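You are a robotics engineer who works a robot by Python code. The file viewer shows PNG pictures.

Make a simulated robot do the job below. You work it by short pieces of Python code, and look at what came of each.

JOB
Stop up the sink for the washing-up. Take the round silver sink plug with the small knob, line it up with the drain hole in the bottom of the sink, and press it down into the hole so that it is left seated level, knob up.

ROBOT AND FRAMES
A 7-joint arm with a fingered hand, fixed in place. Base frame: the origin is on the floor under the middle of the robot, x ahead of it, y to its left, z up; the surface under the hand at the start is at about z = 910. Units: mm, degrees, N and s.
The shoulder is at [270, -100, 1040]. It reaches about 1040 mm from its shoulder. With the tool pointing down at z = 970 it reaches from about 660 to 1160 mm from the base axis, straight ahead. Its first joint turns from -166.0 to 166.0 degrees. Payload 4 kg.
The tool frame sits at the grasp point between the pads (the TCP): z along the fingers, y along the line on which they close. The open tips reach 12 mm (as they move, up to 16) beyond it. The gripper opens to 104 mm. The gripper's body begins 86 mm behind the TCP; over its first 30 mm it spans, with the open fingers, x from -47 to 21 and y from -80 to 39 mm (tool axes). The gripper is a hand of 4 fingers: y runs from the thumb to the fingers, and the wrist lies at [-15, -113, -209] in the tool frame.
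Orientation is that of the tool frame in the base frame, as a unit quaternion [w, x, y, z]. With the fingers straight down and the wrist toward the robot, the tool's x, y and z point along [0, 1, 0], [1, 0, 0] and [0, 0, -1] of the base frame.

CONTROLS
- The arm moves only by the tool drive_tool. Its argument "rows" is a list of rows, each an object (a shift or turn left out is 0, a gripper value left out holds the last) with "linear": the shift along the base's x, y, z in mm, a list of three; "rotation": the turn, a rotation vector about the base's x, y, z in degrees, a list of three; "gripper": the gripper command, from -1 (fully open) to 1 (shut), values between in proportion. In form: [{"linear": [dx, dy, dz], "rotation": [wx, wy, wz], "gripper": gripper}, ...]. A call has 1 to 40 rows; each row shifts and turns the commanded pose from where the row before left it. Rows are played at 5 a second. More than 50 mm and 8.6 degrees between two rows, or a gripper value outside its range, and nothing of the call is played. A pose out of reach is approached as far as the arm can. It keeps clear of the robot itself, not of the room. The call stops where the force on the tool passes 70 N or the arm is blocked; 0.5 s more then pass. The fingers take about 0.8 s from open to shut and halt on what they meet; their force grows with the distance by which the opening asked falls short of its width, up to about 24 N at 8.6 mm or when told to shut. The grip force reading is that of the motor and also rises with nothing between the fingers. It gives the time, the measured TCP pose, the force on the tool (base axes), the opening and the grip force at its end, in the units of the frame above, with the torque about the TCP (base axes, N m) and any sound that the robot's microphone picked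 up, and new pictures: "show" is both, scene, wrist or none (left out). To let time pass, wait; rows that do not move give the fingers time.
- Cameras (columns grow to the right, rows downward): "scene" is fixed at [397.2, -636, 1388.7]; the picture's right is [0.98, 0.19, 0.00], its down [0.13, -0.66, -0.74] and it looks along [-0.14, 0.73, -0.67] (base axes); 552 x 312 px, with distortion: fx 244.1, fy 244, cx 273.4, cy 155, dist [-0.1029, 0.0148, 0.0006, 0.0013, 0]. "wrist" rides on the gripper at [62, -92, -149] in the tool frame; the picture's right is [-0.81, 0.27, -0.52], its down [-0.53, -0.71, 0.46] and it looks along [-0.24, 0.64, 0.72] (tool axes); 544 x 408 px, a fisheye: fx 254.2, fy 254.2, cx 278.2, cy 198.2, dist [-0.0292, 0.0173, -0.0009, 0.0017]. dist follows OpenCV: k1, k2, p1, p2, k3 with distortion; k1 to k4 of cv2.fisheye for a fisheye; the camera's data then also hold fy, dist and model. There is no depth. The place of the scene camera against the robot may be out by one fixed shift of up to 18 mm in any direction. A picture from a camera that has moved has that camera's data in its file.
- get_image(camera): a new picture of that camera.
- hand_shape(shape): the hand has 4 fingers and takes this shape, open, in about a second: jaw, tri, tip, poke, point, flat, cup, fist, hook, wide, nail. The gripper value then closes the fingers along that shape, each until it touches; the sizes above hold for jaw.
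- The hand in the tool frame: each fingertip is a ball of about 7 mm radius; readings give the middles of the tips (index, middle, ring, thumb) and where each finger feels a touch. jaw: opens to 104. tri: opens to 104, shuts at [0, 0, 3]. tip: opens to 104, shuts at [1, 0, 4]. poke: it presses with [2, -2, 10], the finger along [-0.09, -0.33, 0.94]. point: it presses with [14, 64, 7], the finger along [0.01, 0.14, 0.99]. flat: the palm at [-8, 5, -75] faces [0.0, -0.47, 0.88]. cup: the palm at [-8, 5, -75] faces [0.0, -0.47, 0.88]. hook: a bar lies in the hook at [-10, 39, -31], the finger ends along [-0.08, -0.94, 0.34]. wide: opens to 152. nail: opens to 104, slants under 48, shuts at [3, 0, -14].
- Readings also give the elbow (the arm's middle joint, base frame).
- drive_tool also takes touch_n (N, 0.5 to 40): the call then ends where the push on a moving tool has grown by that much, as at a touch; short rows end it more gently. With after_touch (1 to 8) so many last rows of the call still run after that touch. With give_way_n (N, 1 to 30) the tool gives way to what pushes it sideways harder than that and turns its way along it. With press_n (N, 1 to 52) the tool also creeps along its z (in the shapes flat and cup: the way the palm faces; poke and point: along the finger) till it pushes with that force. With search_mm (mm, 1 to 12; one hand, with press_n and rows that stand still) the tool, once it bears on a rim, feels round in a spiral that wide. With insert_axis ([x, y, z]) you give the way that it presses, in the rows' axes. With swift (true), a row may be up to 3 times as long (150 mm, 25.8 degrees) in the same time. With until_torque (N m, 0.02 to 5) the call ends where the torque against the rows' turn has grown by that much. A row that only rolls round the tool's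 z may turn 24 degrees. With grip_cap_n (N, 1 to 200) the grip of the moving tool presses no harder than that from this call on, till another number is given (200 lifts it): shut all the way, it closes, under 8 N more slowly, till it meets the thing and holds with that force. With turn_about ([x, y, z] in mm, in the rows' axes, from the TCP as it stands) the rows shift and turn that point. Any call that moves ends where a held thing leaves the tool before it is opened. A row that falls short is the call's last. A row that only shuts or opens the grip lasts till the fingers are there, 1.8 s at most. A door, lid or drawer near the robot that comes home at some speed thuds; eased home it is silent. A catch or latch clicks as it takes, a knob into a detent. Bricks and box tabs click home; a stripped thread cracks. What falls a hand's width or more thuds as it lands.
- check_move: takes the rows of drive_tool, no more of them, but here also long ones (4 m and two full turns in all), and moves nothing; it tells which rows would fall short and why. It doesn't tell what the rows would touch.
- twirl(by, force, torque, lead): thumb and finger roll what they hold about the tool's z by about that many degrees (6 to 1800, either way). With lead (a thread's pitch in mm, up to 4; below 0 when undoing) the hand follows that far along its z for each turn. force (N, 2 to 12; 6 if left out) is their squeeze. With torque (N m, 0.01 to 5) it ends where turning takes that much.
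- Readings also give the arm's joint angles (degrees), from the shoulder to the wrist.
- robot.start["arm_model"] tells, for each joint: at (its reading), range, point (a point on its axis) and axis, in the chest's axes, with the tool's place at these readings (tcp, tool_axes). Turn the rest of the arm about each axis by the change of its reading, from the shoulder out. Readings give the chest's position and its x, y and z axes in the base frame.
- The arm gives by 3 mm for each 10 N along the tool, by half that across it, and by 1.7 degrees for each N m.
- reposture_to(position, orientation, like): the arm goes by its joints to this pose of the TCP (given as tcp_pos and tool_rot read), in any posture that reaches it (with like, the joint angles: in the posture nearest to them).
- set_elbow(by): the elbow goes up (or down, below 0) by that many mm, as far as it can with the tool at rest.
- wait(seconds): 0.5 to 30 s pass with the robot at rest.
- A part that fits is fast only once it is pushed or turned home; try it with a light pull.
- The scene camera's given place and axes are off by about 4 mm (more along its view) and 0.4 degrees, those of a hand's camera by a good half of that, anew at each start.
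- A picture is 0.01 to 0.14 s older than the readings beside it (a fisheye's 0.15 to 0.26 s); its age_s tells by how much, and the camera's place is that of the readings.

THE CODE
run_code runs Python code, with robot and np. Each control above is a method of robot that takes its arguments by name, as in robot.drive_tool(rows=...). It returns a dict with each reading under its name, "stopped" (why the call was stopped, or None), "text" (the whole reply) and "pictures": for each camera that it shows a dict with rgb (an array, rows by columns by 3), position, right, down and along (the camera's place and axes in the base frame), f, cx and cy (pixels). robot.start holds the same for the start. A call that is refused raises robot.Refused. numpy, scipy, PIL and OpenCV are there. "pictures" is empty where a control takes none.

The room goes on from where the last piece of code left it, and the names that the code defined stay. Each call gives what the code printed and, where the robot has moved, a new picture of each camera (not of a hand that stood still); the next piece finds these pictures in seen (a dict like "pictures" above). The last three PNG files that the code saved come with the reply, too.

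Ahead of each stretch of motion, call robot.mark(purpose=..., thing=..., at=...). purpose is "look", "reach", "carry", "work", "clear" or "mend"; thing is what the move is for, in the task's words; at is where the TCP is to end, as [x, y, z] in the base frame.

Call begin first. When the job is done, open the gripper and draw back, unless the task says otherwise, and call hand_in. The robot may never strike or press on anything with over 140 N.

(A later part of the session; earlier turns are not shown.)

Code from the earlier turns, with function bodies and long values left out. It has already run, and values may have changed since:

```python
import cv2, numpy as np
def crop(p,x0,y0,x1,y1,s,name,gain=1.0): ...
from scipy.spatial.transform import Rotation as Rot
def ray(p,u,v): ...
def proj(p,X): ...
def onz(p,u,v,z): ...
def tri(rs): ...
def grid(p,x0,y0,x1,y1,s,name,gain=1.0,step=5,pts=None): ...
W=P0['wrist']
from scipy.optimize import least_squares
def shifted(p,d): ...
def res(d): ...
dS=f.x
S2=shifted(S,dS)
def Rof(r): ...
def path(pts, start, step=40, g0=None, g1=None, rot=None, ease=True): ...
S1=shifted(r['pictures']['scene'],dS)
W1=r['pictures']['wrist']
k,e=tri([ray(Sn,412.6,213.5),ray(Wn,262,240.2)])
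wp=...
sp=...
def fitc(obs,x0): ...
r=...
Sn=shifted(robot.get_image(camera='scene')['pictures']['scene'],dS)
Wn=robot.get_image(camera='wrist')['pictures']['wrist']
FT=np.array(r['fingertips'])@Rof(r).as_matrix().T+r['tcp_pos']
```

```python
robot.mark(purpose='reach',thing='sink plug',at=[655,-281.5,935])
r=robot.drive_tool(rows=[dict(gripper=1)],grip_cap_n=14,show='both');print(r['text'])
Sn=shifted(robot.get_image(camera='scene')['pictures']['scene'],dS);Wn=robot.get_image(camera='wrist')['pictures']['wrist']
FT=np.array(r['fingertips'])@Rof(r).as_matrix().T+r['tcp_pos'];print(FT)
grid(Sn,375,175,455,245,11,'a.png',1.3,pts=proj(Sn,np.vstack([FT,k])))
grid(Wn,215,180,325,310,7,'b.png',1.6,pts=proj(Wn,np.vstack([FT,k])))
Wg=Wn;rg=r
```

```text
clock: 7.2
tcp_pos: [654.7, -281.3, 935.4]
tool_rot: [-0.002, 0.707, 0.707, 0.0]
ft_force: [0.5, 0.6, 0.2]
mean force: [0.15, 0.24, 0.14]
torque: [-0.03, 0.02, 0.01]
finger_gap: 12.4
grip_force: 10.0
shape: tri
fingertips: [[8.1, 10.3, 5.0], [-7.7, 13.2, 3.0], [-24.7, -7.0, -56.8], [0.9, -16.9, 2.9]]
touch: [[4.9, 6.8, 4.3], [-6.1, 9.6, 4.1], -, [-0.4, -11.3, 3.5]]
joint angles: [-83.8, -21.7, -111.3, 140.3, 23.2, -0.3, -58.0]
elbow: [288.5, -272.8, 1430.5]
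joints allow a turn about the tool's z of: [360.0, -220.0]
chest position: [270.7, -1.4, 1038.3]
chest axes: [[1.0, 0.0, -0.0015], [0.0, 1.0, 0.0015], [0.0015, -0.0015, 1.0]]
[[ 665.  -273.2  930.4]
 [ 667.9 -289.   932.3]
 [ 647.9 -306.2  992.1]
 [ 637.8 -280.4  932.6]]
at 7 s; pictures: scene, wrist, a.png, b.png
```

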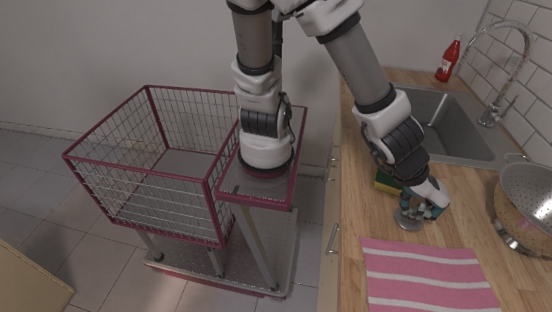

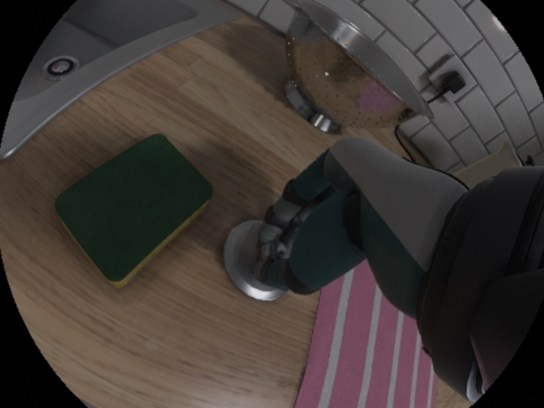

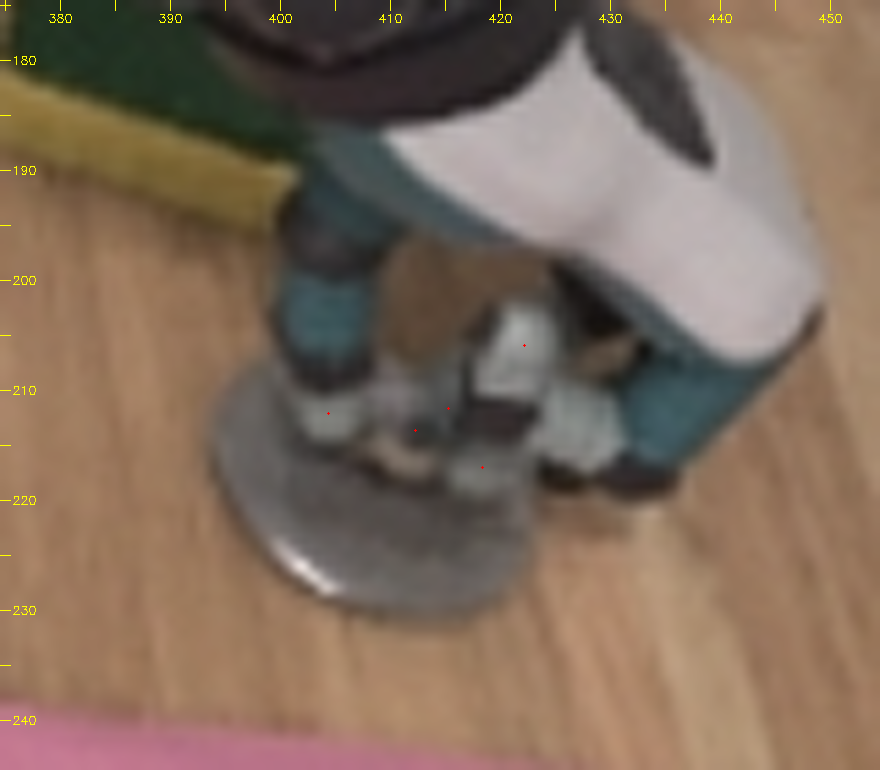

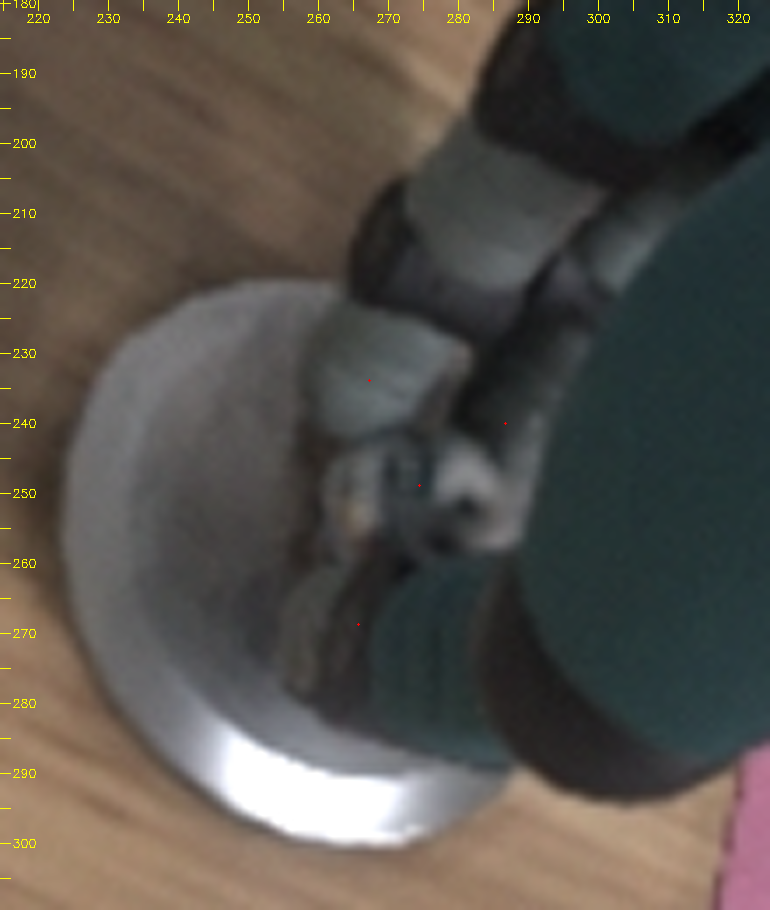

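```python
rows=[dict(linear=[0,0,6]),dict(linear=[0,0,12])]+path([[655,-281,1000],[700,-130,1005],[765,70,985],[800,140,840]],np.array(r['tcp_pos'])+[0,0,18],step=34)
print(len(rows),max(np.linalg.norm(x['linear']) for x in rows))
c=robot.check_move(rows=rows);print(c['text'])
if 'every row is in reach' in c['text']:
    robot.mark(purpose='carry',thing='sink plug',at=[800,140,840])
    r=robot.drive_tool(rows=rows,show='both');print(r['text'])
    Sn=shifted(robot.get_image(camera='scene')['pictures']['scene'],dS);Wn=robot.get_image(camera='wrist')['pictures']['wrist']
    grid(Wn,120,140,320,320,5,'b.png',1.6,step=10)
    W3=Wn;r3=r
```

```text
24 32.11722409958707
every row is in reach
fingertips at the last pose, as now bent (base frame): [[811.0, 148.0, 836.0], [814.0, 132.0, 836.0], [794.0, 115.0, 897.0], [785.0, 141.0, 837.0]]
clock: 12.5
tcp_pos: [801.8, 140.9, 839.4]
tool_rot: [-0.001, 0.708, 0.706, -0.001]
ft_force: [1.0, 0.1, -0.9]
torque: [0.01, -0.02, 0.0]
finger_gap: 9.5
grip_force: 9.5
shape: tri
fingertips: [[9.2, 8.9, 3.9], [-7.5, 13.0, 5.4], [-25.1, -3.3, -66.5], [0.1, -15.8, 3.1]]
touch: [[5.1, 6.3, 4.0], [-5.8, 8.6, 5.0], -, [-1.8, -11.4, 3.1]]
joint angles: [-48.6, 36.4, -24.9, 119.6, 38.1, -6.9, -6.8]
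elbow: [467.9, 98.6, 1360.0]
joints allow a turn about the tool's z of: [10.0, -240.0]
chest position: [271.7, 0.9, 1039.6]
chest axes: [[1.0, 0.0, -0.0018], [0.0, 1.0, 0.0], [0.0018, 0.0, 1.0]]
at 13 s; pictures: scene, wrist, b.png
```

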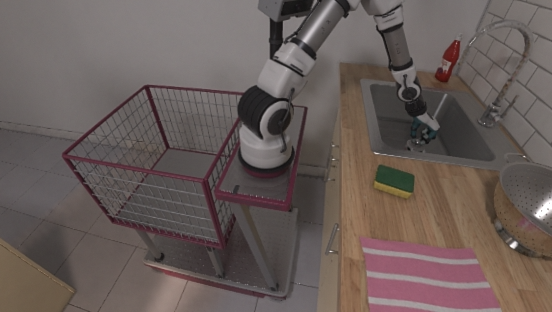

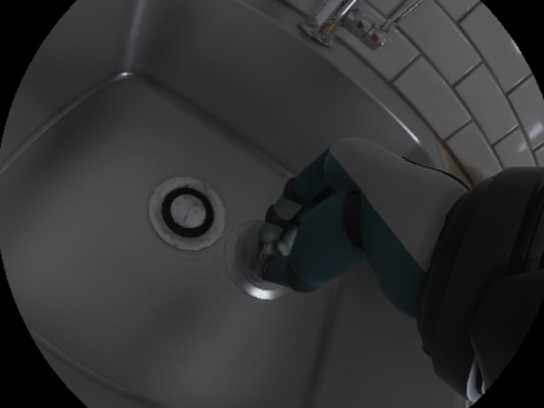

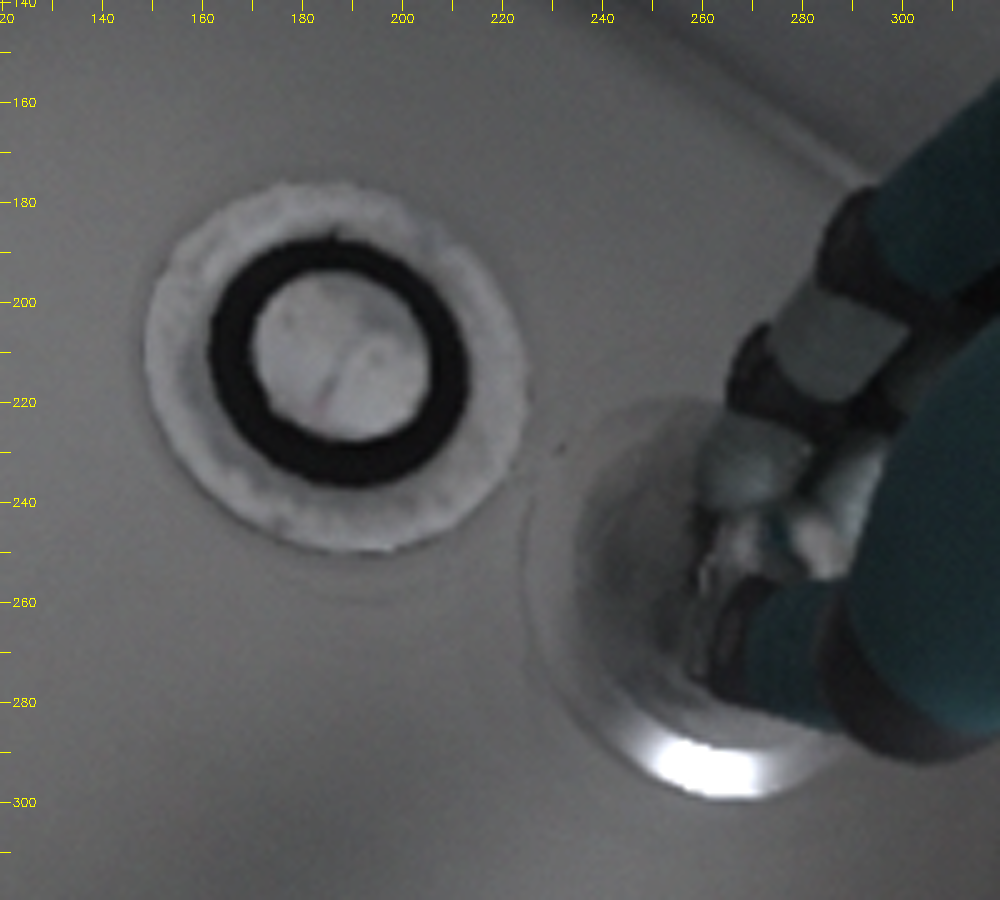

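```python
from scipy.ndimage import map_coordinates
def ringedges(p,c,rmax,n=48):
    g=cv2.cvtColor(p['rgb'],cv2.COLOR_RGB2GRAY).astype(float)
    I=[];O=[]
    for a in np.linspace(0,2*np.pi,n,endpoint=False):
        rr=np.arange(0,rmax,.1);x=c[0]+rr*np.cos(a);y=c[1]+rr*np.sin(a)
        v=map_coordinates(g,[y,x],order=3);m=np.argmin(v)
        d=np.gradient(v)
        i=np.argmin(d[:m+1]);o=m+np.argmax(d[m:])
        I.append((x[i],y[i]));O.append((x[o],y[o]))
    return I,O
I3,O3=ringedges(W3,(187.5,211.5),31)
I0,O0=ringedges(W,(113.5,138.3),12)
I1,O1=ringedges(W1,(71.7,78.7),14)
Ig,Og=ringedges(Wg,(61,68),14)
def fitc(obs,x0):
    def f(x):
        rr=[]
        for p,pts,w in obs:
            for q in pts:
                X=onz(p,*q,x[2]);rr.append(w*(np.hypot(*(X[:2]-x[:2]))-x[3]))
        return rr
    s=least_squares(f,x0,loss='soft_l1');return s.x,np.std(s.fun)
print(fitc([(W3,O3,1),(W,O0,.4),(W1,O1,.4),(Wg,Og,.3)],[843,210,740,30]))
print(fitc([(W3,I3,1),(W,I0,.4),(W1,I1,.4),(Wg,Ig,.3)],[843,210,740,20]))
def circ(p,pts,z):
    X=np.array([onz(p,*q,z) for q in pts])
    s=least_squares(lambda x:np.hypot(*(X[:,:2]-x[:2]).T)-x[2],[*X[:,:2].mean(0),30],loss='soft_l1');return s.x,np.std(s.fun)
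outer=[(x/5+120-.5,y/5+140-.5) for x,y in [(144,350),(165,270),(230,205),(320,181),(420,207),(500,285),(528,385),(505,470),(445,530),(370,552),(270,535),(185,465)]]
for z in (735,740,745): print(z,circ(W3,O3,z),circ(W3,I3,z),circ(W3,outer,z))
print('knob in hand earlier',rg['tcp_pos'])
grid(W3,215,205,305,310,9,'a.png',2.2)
grid(Wg,215,205,305,310,9,'b.png',1.6)
grid(Sn,385,90,465,170,11,'c.png',1.5)
```

```text
(array([843.5, 210.4, 739.8,  30.4]), np.float64(0.6987972188459403))
(array([844. , 210.4, 740.5,  20.4]), np.float64(0.9841164527480932))
735 (array([846. , 210.5,  30.8]), np.float64(0.24779823415672514)) (array([847.1, 210.5,  20.8]), np.float64(0.38631058847541083)) (array([846.7, 210.5,  45.4]), np.float64(0.4127012341520589))
740 (array([843.4, 210.3,  30.2]), np.float64(0.24291717505274907)) (array([844.4, 210.4,  20.4]), np.float64(0.3786706452979249)) (array([844. , 210.3,  44.5]), np.float64(0.4045693058592001))
745 (array([840.7, 210.1,  29.6]), np.float64(0.2380362029290392)) (array([841.7, 210.2,  19.9]), np.float64(0.3710322415502512)) (array([841.3, 210.2,  43.6]), np.float64(0.39643770721560273))
knob in hand earlier [654.7, -281.3, 935.4]
at 13 s; pictures: a.png, b.png, c.png
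```

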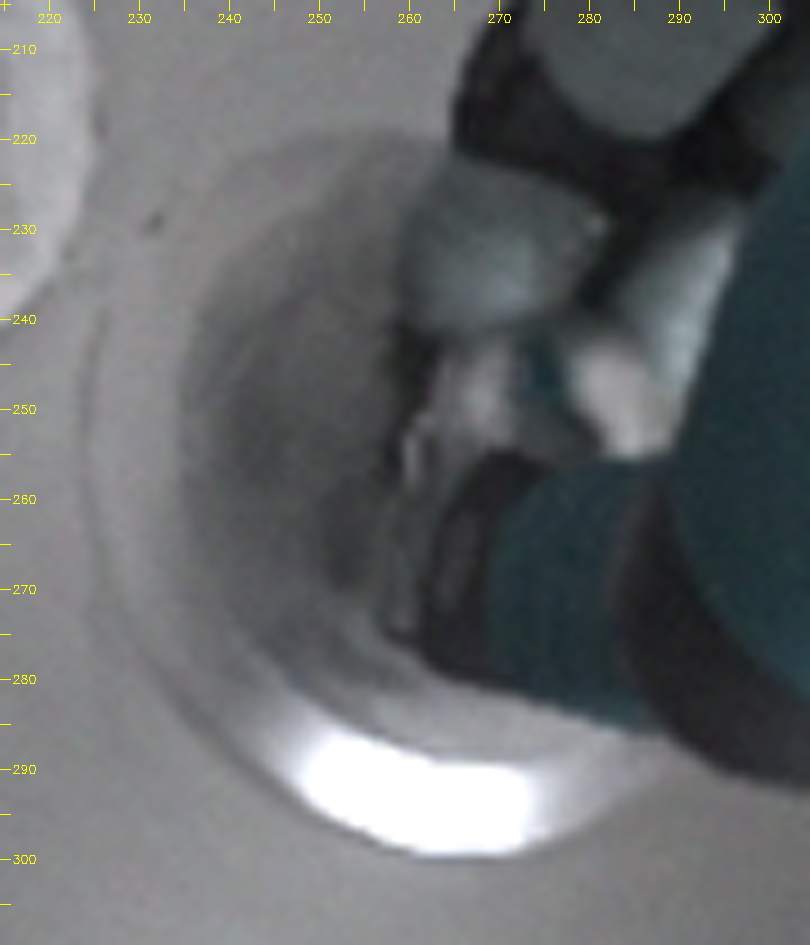

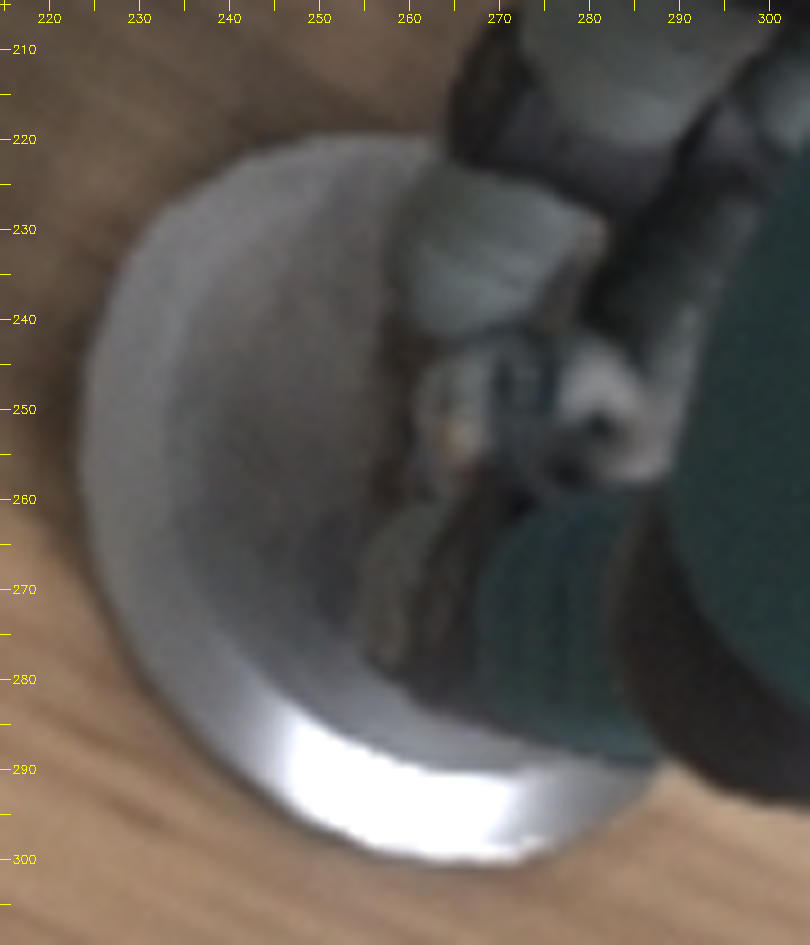

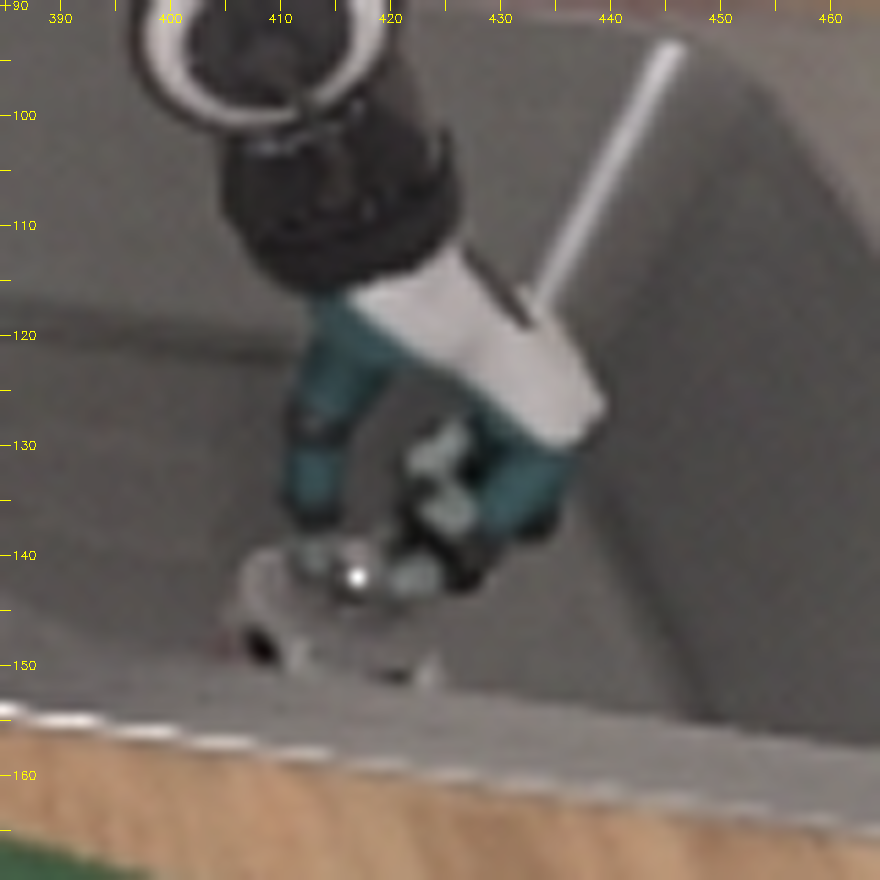

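```python
pg=[(x/9+215-.5,y/9+205-.5) for x,y in [(78,450),(90,350),(125,260),(200,185),(290,140),(360,131),(430,138),(95,570),(140,680),(210,765),(300,830),(400,860),(480,866),(560,848),(640,790)]]
p3=[(x/9+215-.5,y/9+205-.5) for x,y in [(88,450),(100,330),(205,180),(290,138),(360,128),(430,138),(100,570),(150,680),(220,762),(310,823),(400,851),(480,857),(560,838),(650,785)]]
cg=circ(Wg,pg,914.4);print(cg,cg[0][:2]-rg['tcp_pos'][:2])
for dz in (19,21,23):
    c3=circ(W3,p3,r3['tcp_pos'][2]-dz);print(dz,c3,c3[0][:2]-r3['tcp_pos'][:2])
print(Rof(r3).as_matrix().round(3).tolist())
```

```text
(array([ 653.3, -282.7,   33.5]), np.float64(0.3939732924633268)) [-1.4 -1.4]
19 (array([799.1, 139.2,  33.3]), np.float64(0.34293391624444935)) [-2.7 -1.7]
21 (array([800.2, 138.5,  33.7]), np.float64(0.34701745039677756)) [-1.6 -2.4]
23 (array([801.2, 137.7,  34.1]), np.float64(0.3511015486574335)) [-0.6 -3.2]
[[0.003, 1.0, -0.003], [1.0, -0.003, 0.0], [-0.0, -0.003, -1.0]]
at 13 s; pictures: none, as the robot has not moved
```

```python
tgt=np.array([845.3,212.5,783])
robot.mark(purpose='carry',thing='sink plug',at=list(tgt))
r=robot.drive_tool(rows=path([[845.3,212.5,808],tgt],r['tcp_pos'],step=20)+[dict(linear=[0,0,0])],show='both');print(r['text'])
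Wn=robot.get_image(camera='wrist')['pictures']['wrist']
def circle(c,rad,n=40):
    a=np.linspace(0,2*np.pi,n,endpoint=False);return np.array(c)+np.stack([rad*np.cos(a),rad*np.sin(a),0*a],1)
D=np.array([843.7,210.3,740])
grid(Wn,190,195,310,315,8,'b.png',2.0,pts=proj(Wn,np.vstack([circle(D,30.2),circle(D,44.5)])))
W4=Wn;r4=r
```

```text
clock: 15.1
tcp_pos: [845.1, 213.0, 783.3]
tool_rot: [-0.001, 0.708, 0.706, -0.001]
ft_force: [0.2, -0.3, -0.5]
torque: [0.0, 0.01, 0.0]
finger_gap: 9.1
grip_force: 10.0
shape: tri
fingertips: [[9.2, 8.9, 3.9], [-7.4, 13.1, 4.3], [-25.1, -3.3, -66.5], [1.3, -15.9, 3.5]]
touch: [[5.2, 5.9, 4.6], [-6.2, 7.8, 4.2], -, [-1.3, -10.5, 2.7]]
joint angles: [-54.3, 50.1, -29.0, 105.4, 43.4, -1.8, -3.1]
elbow: [488.7, 170.1, 1285.2]
joints allow a turn about the tool's z of: [170.0, -230.0]
chest position: [271.8, 1.1, 1039.6]
chest axes: [[1.0, 0.0, -0.0018], [0.0, 1.0, -0.0002], [0.0018, 0.0002, 1.0]]
at 15 s; pictures: scene, wrist, b.png
```

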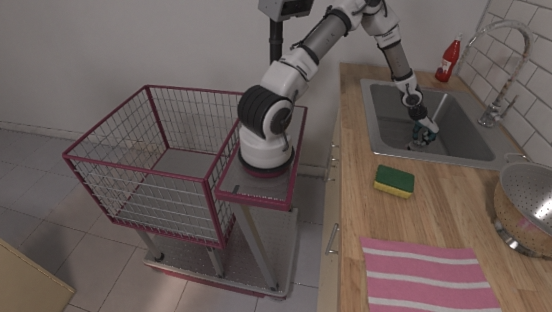

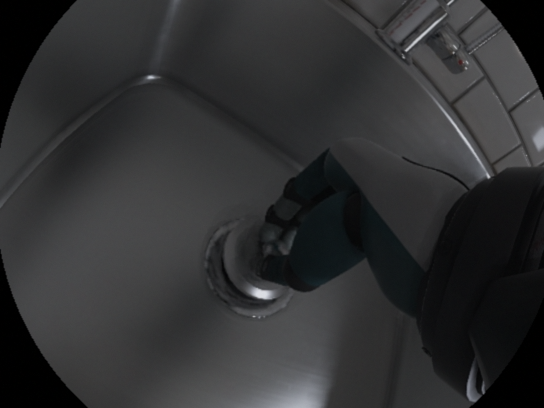

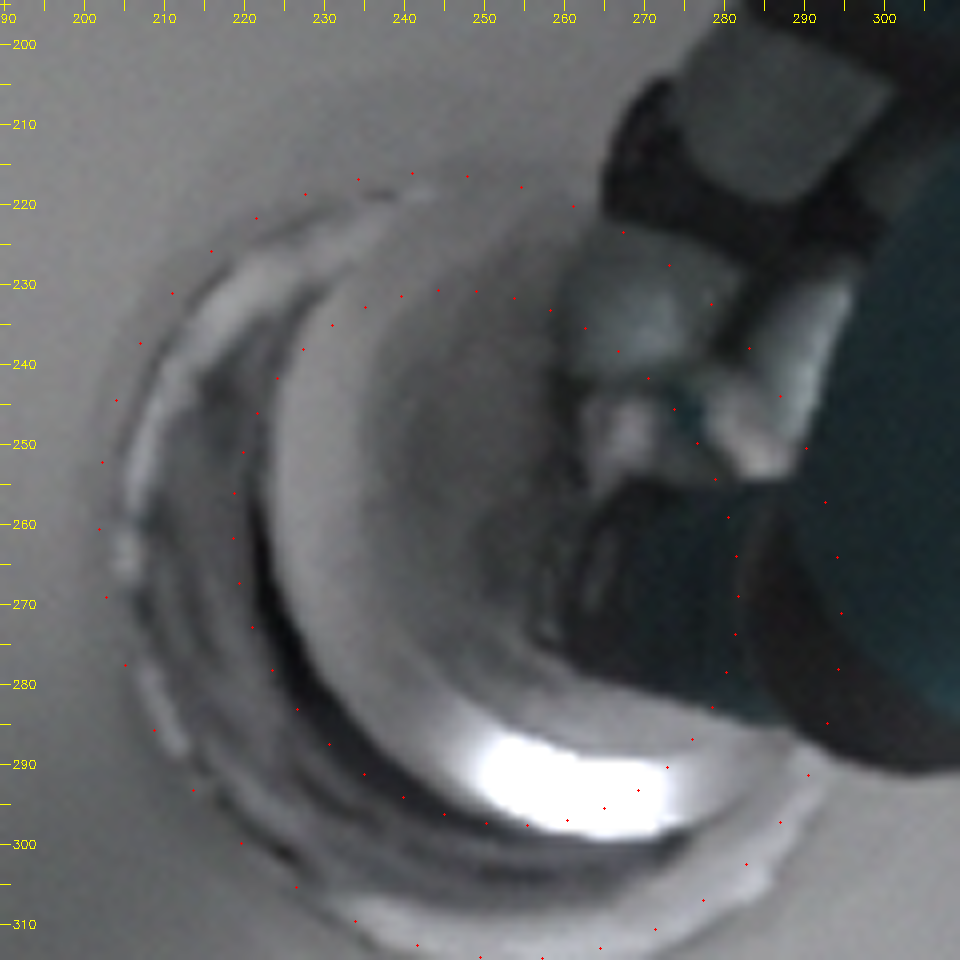

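```python
grid(W4,195,205,305,325,8,'b.png',2.2)
```

```text
at 15 s; pictures: b.png
```

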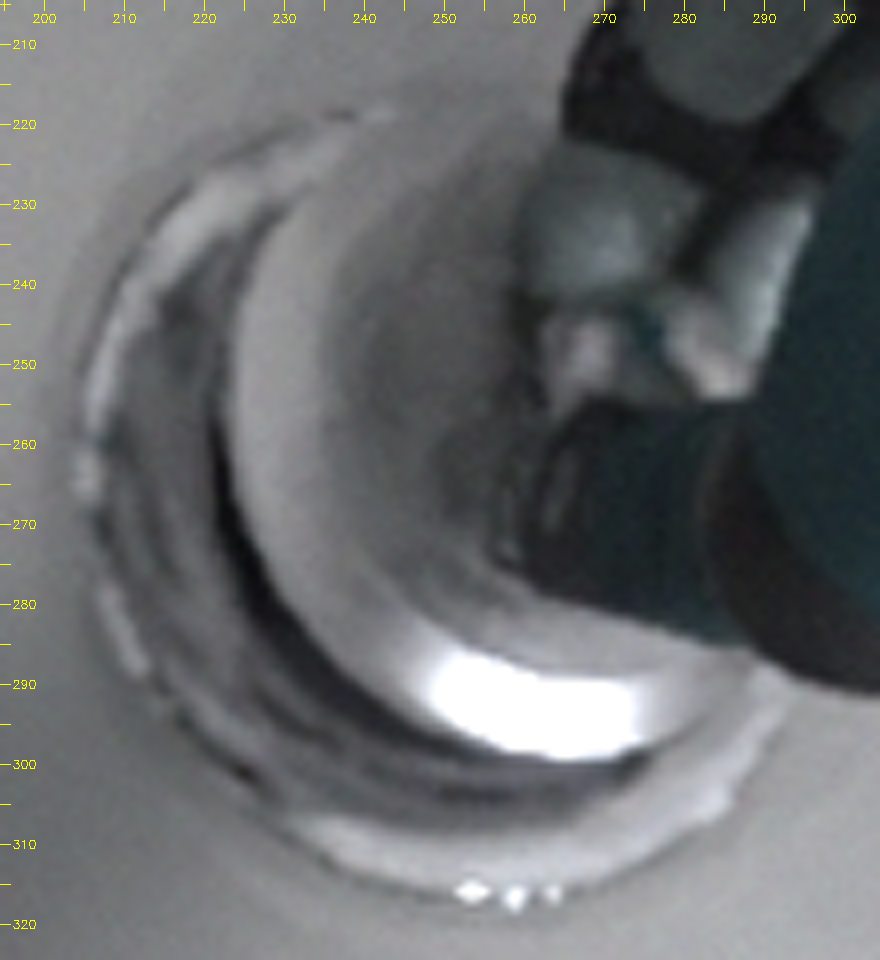

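```python
o4=[(x/8+195-.5,y/8+205-.5) for x,y in [(345,113),(250,145),(175,200),(115,285),(83,380),(76,470),(97,600),(130,672),(180,722),(245,778),(330,858),(420,893),(510,906),(600,886),(720,818),(785,715)]]
print(fitc([(W3,outer,1),(W4,o4,1)],[843,210,740,44]))
for z in (738,740,742,744): print(z,circ(W3,outer,z),circ(W4,o4,z))
p4=[(x/8+195-.5,y/8+205-.5) for x,y in [(285,215),(243,300),(230,400),(240,500),(280,600),(350,680),(450,738),(570,760),(660,742),(740,685)]]
for dz in (19,21,23):
    c3=circ(W4,p4,r4['tcp_pos'][2]-dz);print(dz,c3,c3[0][:2]-r4['tcp_pos'][:2])
```

```text
(array([839.4, 210.1, 748.4,  43.1]), np.float64(0.5632695345850967))
738 (array([845.1, 210.4,  44.9]), np.float64(0.4078220375154282)) (array([844. , 206.6,  45.5]), np.float64(0.7001605027675694))
740 (array([844. , 210.3,  44.5]), np.float64(0.4045693058592001)) (array([843.1, 207.3,  45. ]), np.float64(0.6927870211293997))
742 (array([842.9, 210.3,  44.2]), np.float64(0.4013166265538891)) (array([842.2, 208. ,  44.5]), np.float64(0.6854160986574432))
744 (array([841.8, 210.2,  43.8]), np.float64(0.398064000519666)) (array([841.2, 208.7,  44.1]), np.float64(0.6780477672248407))
19 (array([839.6, 212.2,  32. ]), np.float64(0.25948164961576464)) [-5.5 -0.8]
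21 (array([840.7, 211.5,  32.4]), np.float64(0.26258785777048577)) [-4.4 -1.5]
23 (array([841.7, 210.7,  32.8]), np.float64(0.26569408867700706)) [-3.4 -2.3]
at 15 s; pictures: none, as the robot has not moved
```

```python
def adj(p,w,t):
    # small mount error, in base axes (the tool's orientation was the same in all views)
    R=Rot.from_rotvec(np.radians(w)).as_matrix();q=dict(p)
    for k_ in('right','down','along'):q[k_]=R@p[k_]
    q['position']=p['position']+t;return q
outer0=[(x/14+85-.5,y/14+110-.5) for x,y in [(205,430),(230,335),(310,265),(420,235),(540,270),(612,385),(570,505),(480,570),(380,585),(260,535)]]
outer1=[(x/14+40-.5,y/14+55-.5) for x,y in [(197,390),(240,290),(350,210),(500,172),(640,205),(698,300),(660,405),(560,475),(410,513),(270,490)]]
def f(x):
    c=x[:2];z,ro,rb,zb=x[2:6];w=x[6:9];rr=[]
    for p,pts,rad,zz in [(W3,outer,ro,z),(W4,o4,ro,z),(W,outer0,ro,z),(W1,outer1,ro,z),(W3,O3[::4],rb,zb),(W,O0[::4],rb,zb),(W1,O1[::4],rb,zb),(Wg,Og[::4],rb,zb)]:
        q=adj(p,w,np.zeros(3));dist=np.linalg.norm(q['position']-[*c,z])
        for u in pts:
            X=onz(q,*u,zz);rr.append((np.hypot(*(X[:2]-c))-rad)*254/dist/1.0)
    return np.r_[rr,w/0.25,(z-zb)/2]
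s=least_squares(f,[843,210,742,44,30,742,0,0,0]);print(s.x.round(2).tolist(),np.std(s.fun))
for p,pts,rr_ in((Wg,pg,rg),(W3,p3,r3),(W4,p4,r4)):
    X=np.array([onz(p,*q,rr_['tcp_pos'][2]-21) for q in pts])
    ss=least_squares(lambda x:np.hypot(*(X[:,:2]-x).T)-33.5,X[:,:2].mean(0));print(ss.x-rr_['tcp_pos'][:2],np.std(ss.fun))
for z in (740,744,748):
    X=np.array([onz(W4,*q,z) for q in o4]);print(z,circ(W4,o4,z))
```

```text
[841.49, 209.9, 743.69, 44.05, 30.39, 741.78, 0.18, 0.06, -0.05] 0.9930538035188164
[-1.4 -1.3] 0.3923930929083209
[-1.7 -2.3] 0.3556274929682261
[-3.1 -2. ] 0.5100045079016725
740 (array([843.1, 207.3,  45. ]), np.float64(0.6927870211293997))
744 (array([841.2, 208.7,  44.1]), np.float64(0.6780477672248407))
748 (array([839.3, 210.1,  43.1]), np.float64(0.6633190104516198))
at 15 s; pictures: none, as the robot has not moved
```

```python
robot.mark(purpose='carry',thing='sink plug',at=[843.9,211.2,764])
rows=[dict(linear=[-0.7,-1.0,-3]),dict(linear=[-0.5,-0.8,-3])]+[dict(linear=[0,0,-2])]*12
r=robot.drive_tool(rows=rows,touch_n=3,show='both');print(r['text'])
Wn=robot.get_image(camera='wrist')['pictures']['wrist']
grid(Wn,195,195,315,325,8,'b.png',2.2)
W5=Wn;r5=r
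```

```text
clock: 17.7
tcp_pos: [842.9, 209.2, 765.1]
tool_rot: [-0.001, 0.707, 0.707, -0.001]
ft_force: [0.7, 0.5, 0.2]
torque: [-0.06, 0.0, 0.01]
finger_gap: 11.0
grip_force: 11.2
shape: tri
fingertips: [[8.3, 9.0, 3.2], [-8.5, 12.6, 3.6], [-25.1, -3.3, -66.5], [1.5, -14.6, 3.3]]
touch: [[5.1, 6.5, 3.0], [-6.7, 9.1, 4.2], -, [-1.3, -9.8, 2.8]]
joint angles: [-52.0, 51.2, -25.8, 105.7, 42.7, -4.6, -2.9]
elbow: [501.7, 164.5, 1280.1]
joints allow a turn about the tool's z of: [170.0, -230.0]
chest position: [271.7, 1.2, 1039.6]
chest axes: [[1.0, 0.0, -0.0018], [0.0, 1.0, -0.0003], [0.0018, 0.0003, 1.0]]
stopped in row 10: the force on the tool changed by as much as was asked; the commanded pose now lies on the row's line, as far along as the tool got
at 18 s; pictures: scene, wrist, b.png
```

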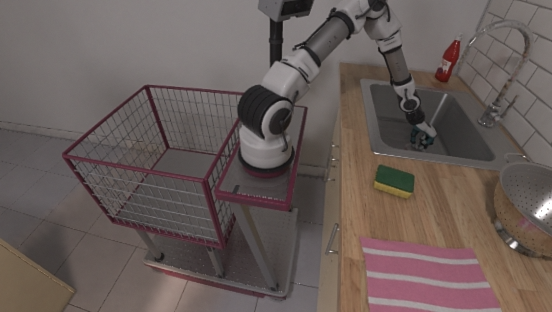

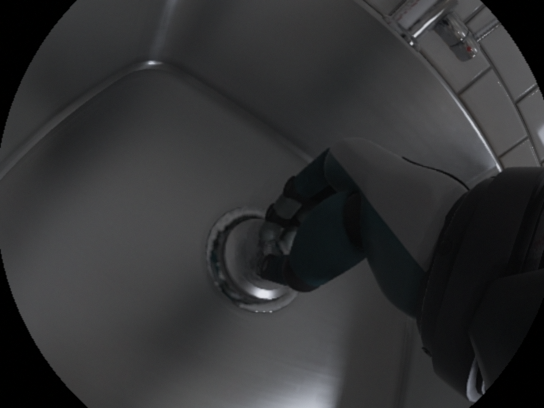

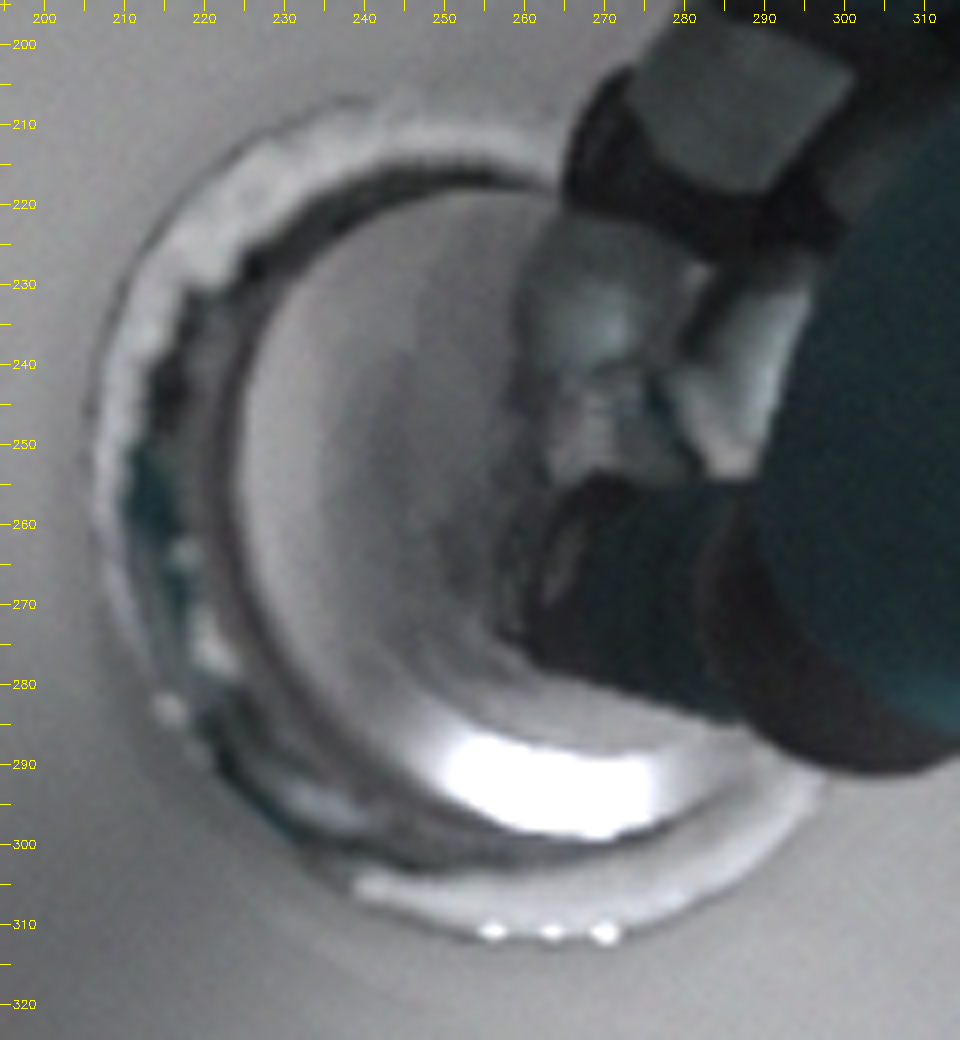

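```python
o5=[(x/8+195-.5,y/8+195-.5) for x,y in [(345,100),(260,130),(185,185),(125,280),(95,380),(92,480),(108,590),(158,712),(215,770),(290,845),(380,903),(490,940),(600,944),(710,900),(810,810)]]
p5=[(x/8+195-.5,y/8+195-.5) for x,y in [(540,193),(460,187),(380,207),(300,270),(255,360),(240,470),(258,580),(310,690),(400,775),(500,826),(600,838),(690,810),(760,760)]]
for z in (738,740,742,744,746): print(z,circ(W5,o5,z),circ(W5,p5,z))
print(fitc([(W3,outer,1),(W4,o4,1),(W5,o5,1)],[843,210,740,44]))
```

```text
738 (array([844.3, 210.5,  46.1]), np.float64(0.39252299552681225)) (array([845.7, 206.9,  35.2]), np.float64(0.2804422904740891))
740 (array([843.3, 211.3,  45.5]), np.float64(0.38807558524287356)) (array([844.6, 207.7,  34.8]), np.float64(0.2772672884110909))
742 (array([842.2, 212. ,  45. ]), np.float64(0.38362835681101887)) (array([843.5, 208.4,  34.4]), np.float64(0.27409232764208147))
744 (array([841.2, 212.7,  44.5]), np.float64(0.3791813067600558)) (array([842.5, 209.2,  34. ]), np.float64(0.27091740631940786))
746 (array([840.1, 213.4,  44. ]), np.float64(0.3747344334351872)) (array([841.4, 209.9,  33.6]), np.float64(0.2677425237360093))
(array([840.7, 210.4, 745.4,  43.9]), np.float64(1.4869404122210406))
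at 18 s; pictures: none, as the robot has not moved
```

```python
robot.mark(purpose='work',thing='sink plug',at=[842.2,212.2,761])
rows=[dict(linear=[-0.35,1.5,0]),dict(linear=[-0.35,1.5,0])]+[dict(linear=[0,0,-1])]*8
r=robot.drive_tool(rows=rows,touch_n=5,show='both');print(r['text'])
Wn=robot.get_image(camera='wrist')['pictures']['wrist']
grid(Wn,195,195,315,325,8,'b.png',2.2)
W6=Wn;r6=r
```

```text
clock: 19.5
tcp_pos: [844.4, 213.3, 764.6]
tool_rot: [-0.001, 0.707, 0.707, -0.001]
ft_force: [-0.4, 0.2, 1.7]
torque: [0.0, -0.04, 0.03]
finger_gap: 9.7
grip_force: 13.9
shape: tri
fingertips: [[9.2, 9.3, 4.0], [-8.5, 12.6, 3.6], [-25.1, -3.3, -66.5], [1.5, -14.6, 3.3]]
touch: [[4.6, 6.7, 4.4], [-6.4, 8.3, 4.2], -, [-0.3, -9.5, 3.0]]
joint angles: [-52.6, 51.5, -26.3, 105.3, 43.0, -4.3, -2.8]
elbow: [498.2, 168.9, 1277.5]
joints allow a turn about the tool's z of: [170.0, -230.0]
chest position: [271.7, 1.2, 1039.6]
chest axes: [[1.0, 0.0, -0.0017], [0.0, 1.0, -0.0003], [0.0017, 0.0003, 1.0]]
stopped in row 7: the force on the tool changed by as much as was asked; the commanded pose now lies on the row's line, as far along as the tool got
at 20 s; pictures: scene, wrist, b.png
```

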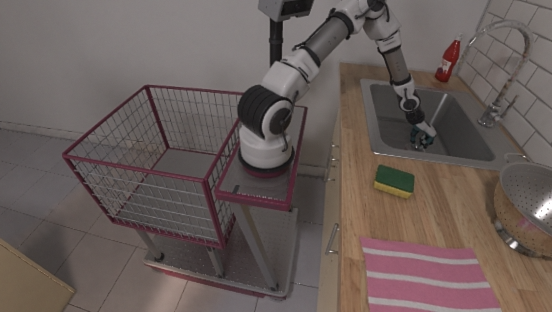

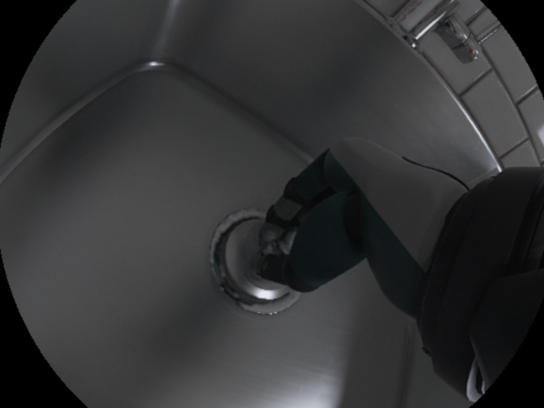

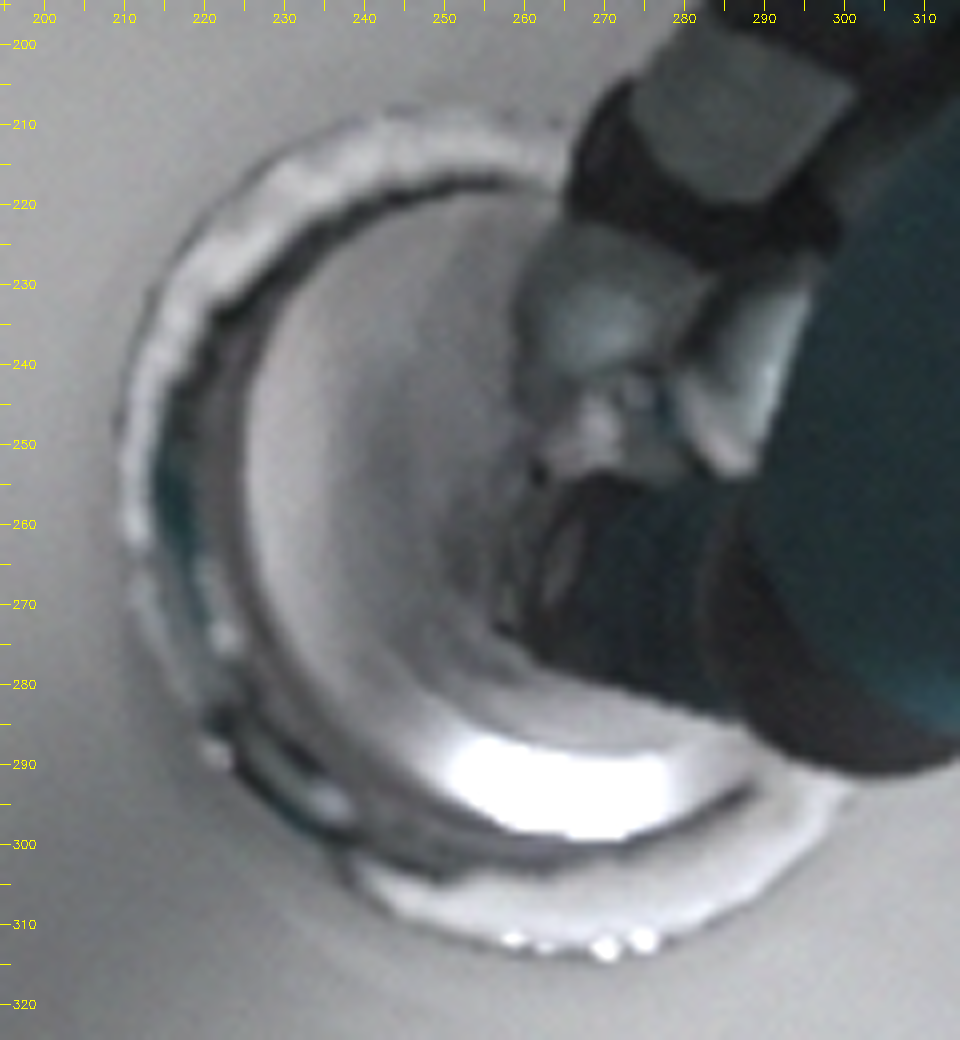

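```python
o6=[(x/8+195-.5,y/8+195-.5) for x,y in [(400,107),(300,132),(215,195),(155,290),(122,400),(120,490),(135,600),(185,712),(240,790),(310,850),(400,915),(510,950),(610,958),(720,920),(840,805)]]
p6=[(x/8+195-.5,y/8+195-.5) for x,y in [(540,195),(465,189),(385,208),(305,270),(260,360),(246,470),(263,580),(315,690),(405,775),(505,827),(600,840),(690,813),(755,770)]]
for z in (742,744,746): print(z,circ(W6,o6,z),circ(W6,p6,z))
```

```text
742 (array([842.6, 209.4,  44.7]), np.float64(0.39483552226928786)) (array([844. , 208.3,  34.1]), np.float64(0.3045882623770504))
744 (array([841.6, 210.1,  44.2]), np.float64(0.39020517579671926)) (array([842.9, 209. ,  33.7]), np.float64(0.301022623755206))
746 (array([840.5, 210.9,  43.7]), np.float64(0.3855753415953723)) (array([841.8, 209.8,  33.3]), np.float64(0.29745704259602107))
at 20 s; pictures: none, as the robot has not moved
```

```python
robot.mark(purpose='work',thing='sink plug',at=[844,213,760])
r=robot.drive_tool(rows=[dict(linear=[0,0,0])]*8,press_n=14,show='both');print(r['text'])
Wn=robot.get_image(camera='wrist')['pictures']['wrist']
grid(Wn,195,195,315,325,8,'b.png',2.2)
W7=Wn;r7=r
```

```text
clock: 21.6
tcp_pos: [843.5, 213.8, 758.2]
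tool_rot: [0.0, 0.707, 0.707, 0.0]
ft_force: [-1.1, 1.4, 7.3]
mean force: [-0.87, 0.38, 9.5]
torque: [-0.09, -0.04, 0.05]
finger_gap: 11.1
grip_force: 14.3
shape: tri
fingertips: [[8.1, 7.8, 3.8], [-8.5, 12.6, 3.6], [-25.1, -3.3, -66.5], [1.9, -14.2, 3.0]]
touch: [[4.6, 3.9, 0.5], [-10.2, 10.3, 7.3], -, [0.0, -10.9, 2.6]]
joint angles: [-52.1, 52.1, -25.6, 105.1, 42.9, -5.0, -2.6]
elbow: [500.5, 172.2, 1273.0]
joints allow a turn about the tool's z of: [170.0, -230.0]
chest position: [271.5, 1.2, 1039.7]
chest axes: [[1.0, 0.0, -0.0015], [0.0, 1.0, -0.0003], [0.0015, 0.0003, 1.0]]
at 22 s; pictures: scene, wrist, b.png
```

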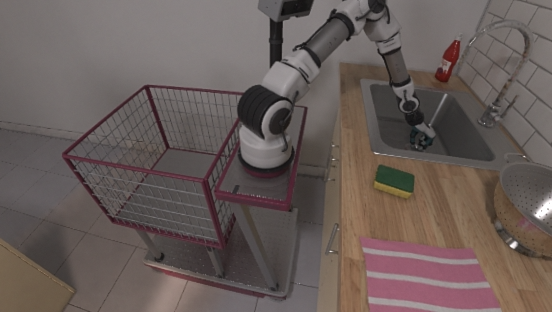

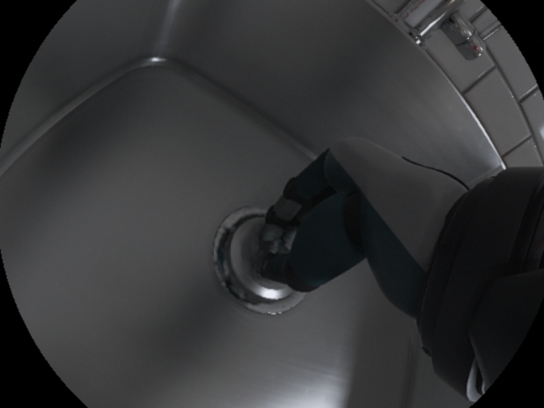

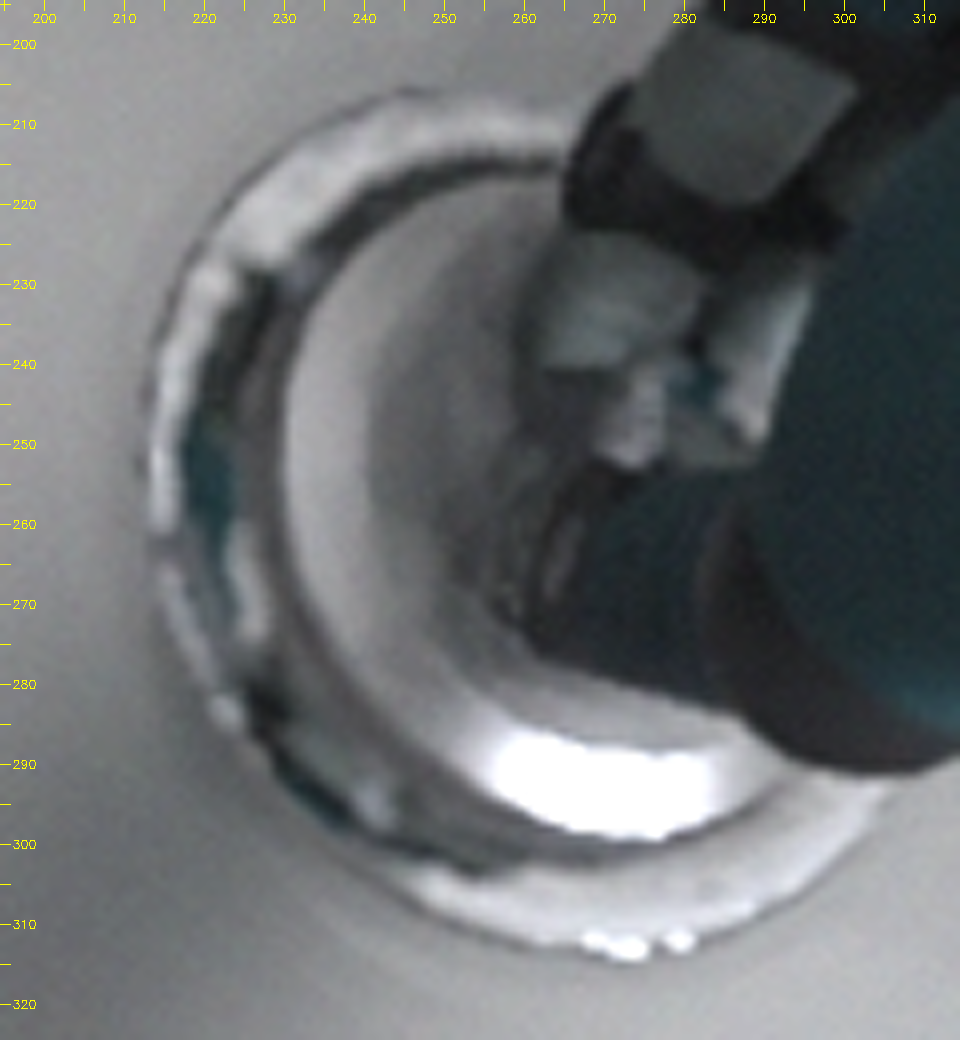

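```python
o7=[(x/8+195-.5,y/8+195-.5) for x,y in [(410,91),(320,118),(240,180),(180,275),(148,390),(145,490),(162,600),(212,715),(275,790),(345,850),(440,912),(540,947),(640,957),(760,913),(875,810)]]
p7=[(x/8+195-.5,y/8+195-.5) for x,y in [(550,178),(480,180),(410,203),(340,265),(297,350),(283,460),(300,580),(350,685),(440,772),(540,826),(635,841),(720,816),(775,780)]]
for z in (740,742,744,746): print(z,circ(W7,o7,z),circ(W7,p7,z))
Sn=shifted(robot.get_image(camera='scene')['pictures']['scene'],dS)
grid(Sn,390,110,450,165,14,'c.png',1.6)
```

```text
740 (array([842.2, 212. ,  44.9]), np.float64(0.349085498453814)) (array([843.4, 210.1,  34.1]), np.float64(0.3755156510295082))
742 (array([841.1, 212.8,  44.4]), np.float64(0.34487349214966734)) (array([842.3, 210.9,  33.7]), np.float64(0.37099105478391553))
744 (array([840. , 213.6,  43.8]), np.float64(0.3406617345101989)) (array([841.2, 211.7,  33.3]), np.float64(0.36646647239718677))
746 (array([838.9, 214.3,  43.3]), np.float64(0.33645022358027216)) (array([840.1, 212.5,  32.9]), np.float64(0.3619419047225328))
at 22 s; pictures: c.png
```

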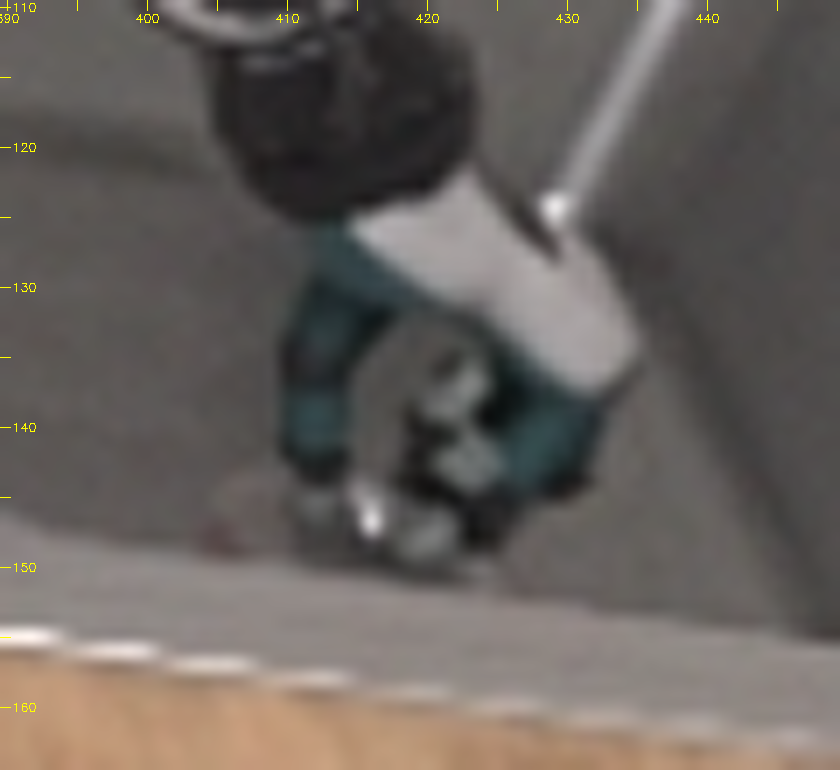

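```python
robot.mark(purpose='work',thing='sink plug',at=[843.5,213.5,756])
r=robot.drive_tool(rows=[dict(linear=[0,0,0])]*7,press_n=24,show='both');print(r['text'])
Wn=robot.get_image(camera='wrist')['pictures']['wrist']
grid(Wn,195,195,315,325,8,'b.png',2.2)
W8=Wn;r8=r
```

```text
clock: 23.2
tcp_pos: [844.6, 213.5, 758.7]
tool_rot: [-0.002, 0.706, 0.708, -0.001]
ft_force: [-4.8, 0.4, 23.2]
mean force: [-4.61, 0.53, 21.35]
torque: [-0.07, 0.3, 0.08]
finger_gap: 9.6
grip_force: 13.8
shape: tri
fingertips: [[7.7, 6.0, 3.2], [-8.8, 12.2, 3.9], [-25.1, -3.3, -66.5], [1.9, -14.2, 3.0]]
touch: [[5.0, 3.1, 0.3], [-11.3, 8.9, 5.5], -, [2.3, -14.4, 6.7]]
joint angles: [-51.7, 52.2, -25.3, 104.7, 42.7, -4.6, -2.6]
elbow: [502.6, 169.8, 1268.6]
joints allow a turn about the tool's z of: [170.0, -230.0]
chest position: [269.5, 0.2, 1039.5]
chest axes: [[1.0, 0.0, -0.0009], [0.0, 1.0, 0.0001], [0.0009, -0.0001, 1.0]]
at 23 s; pictures: scene, wrist, b.png
```

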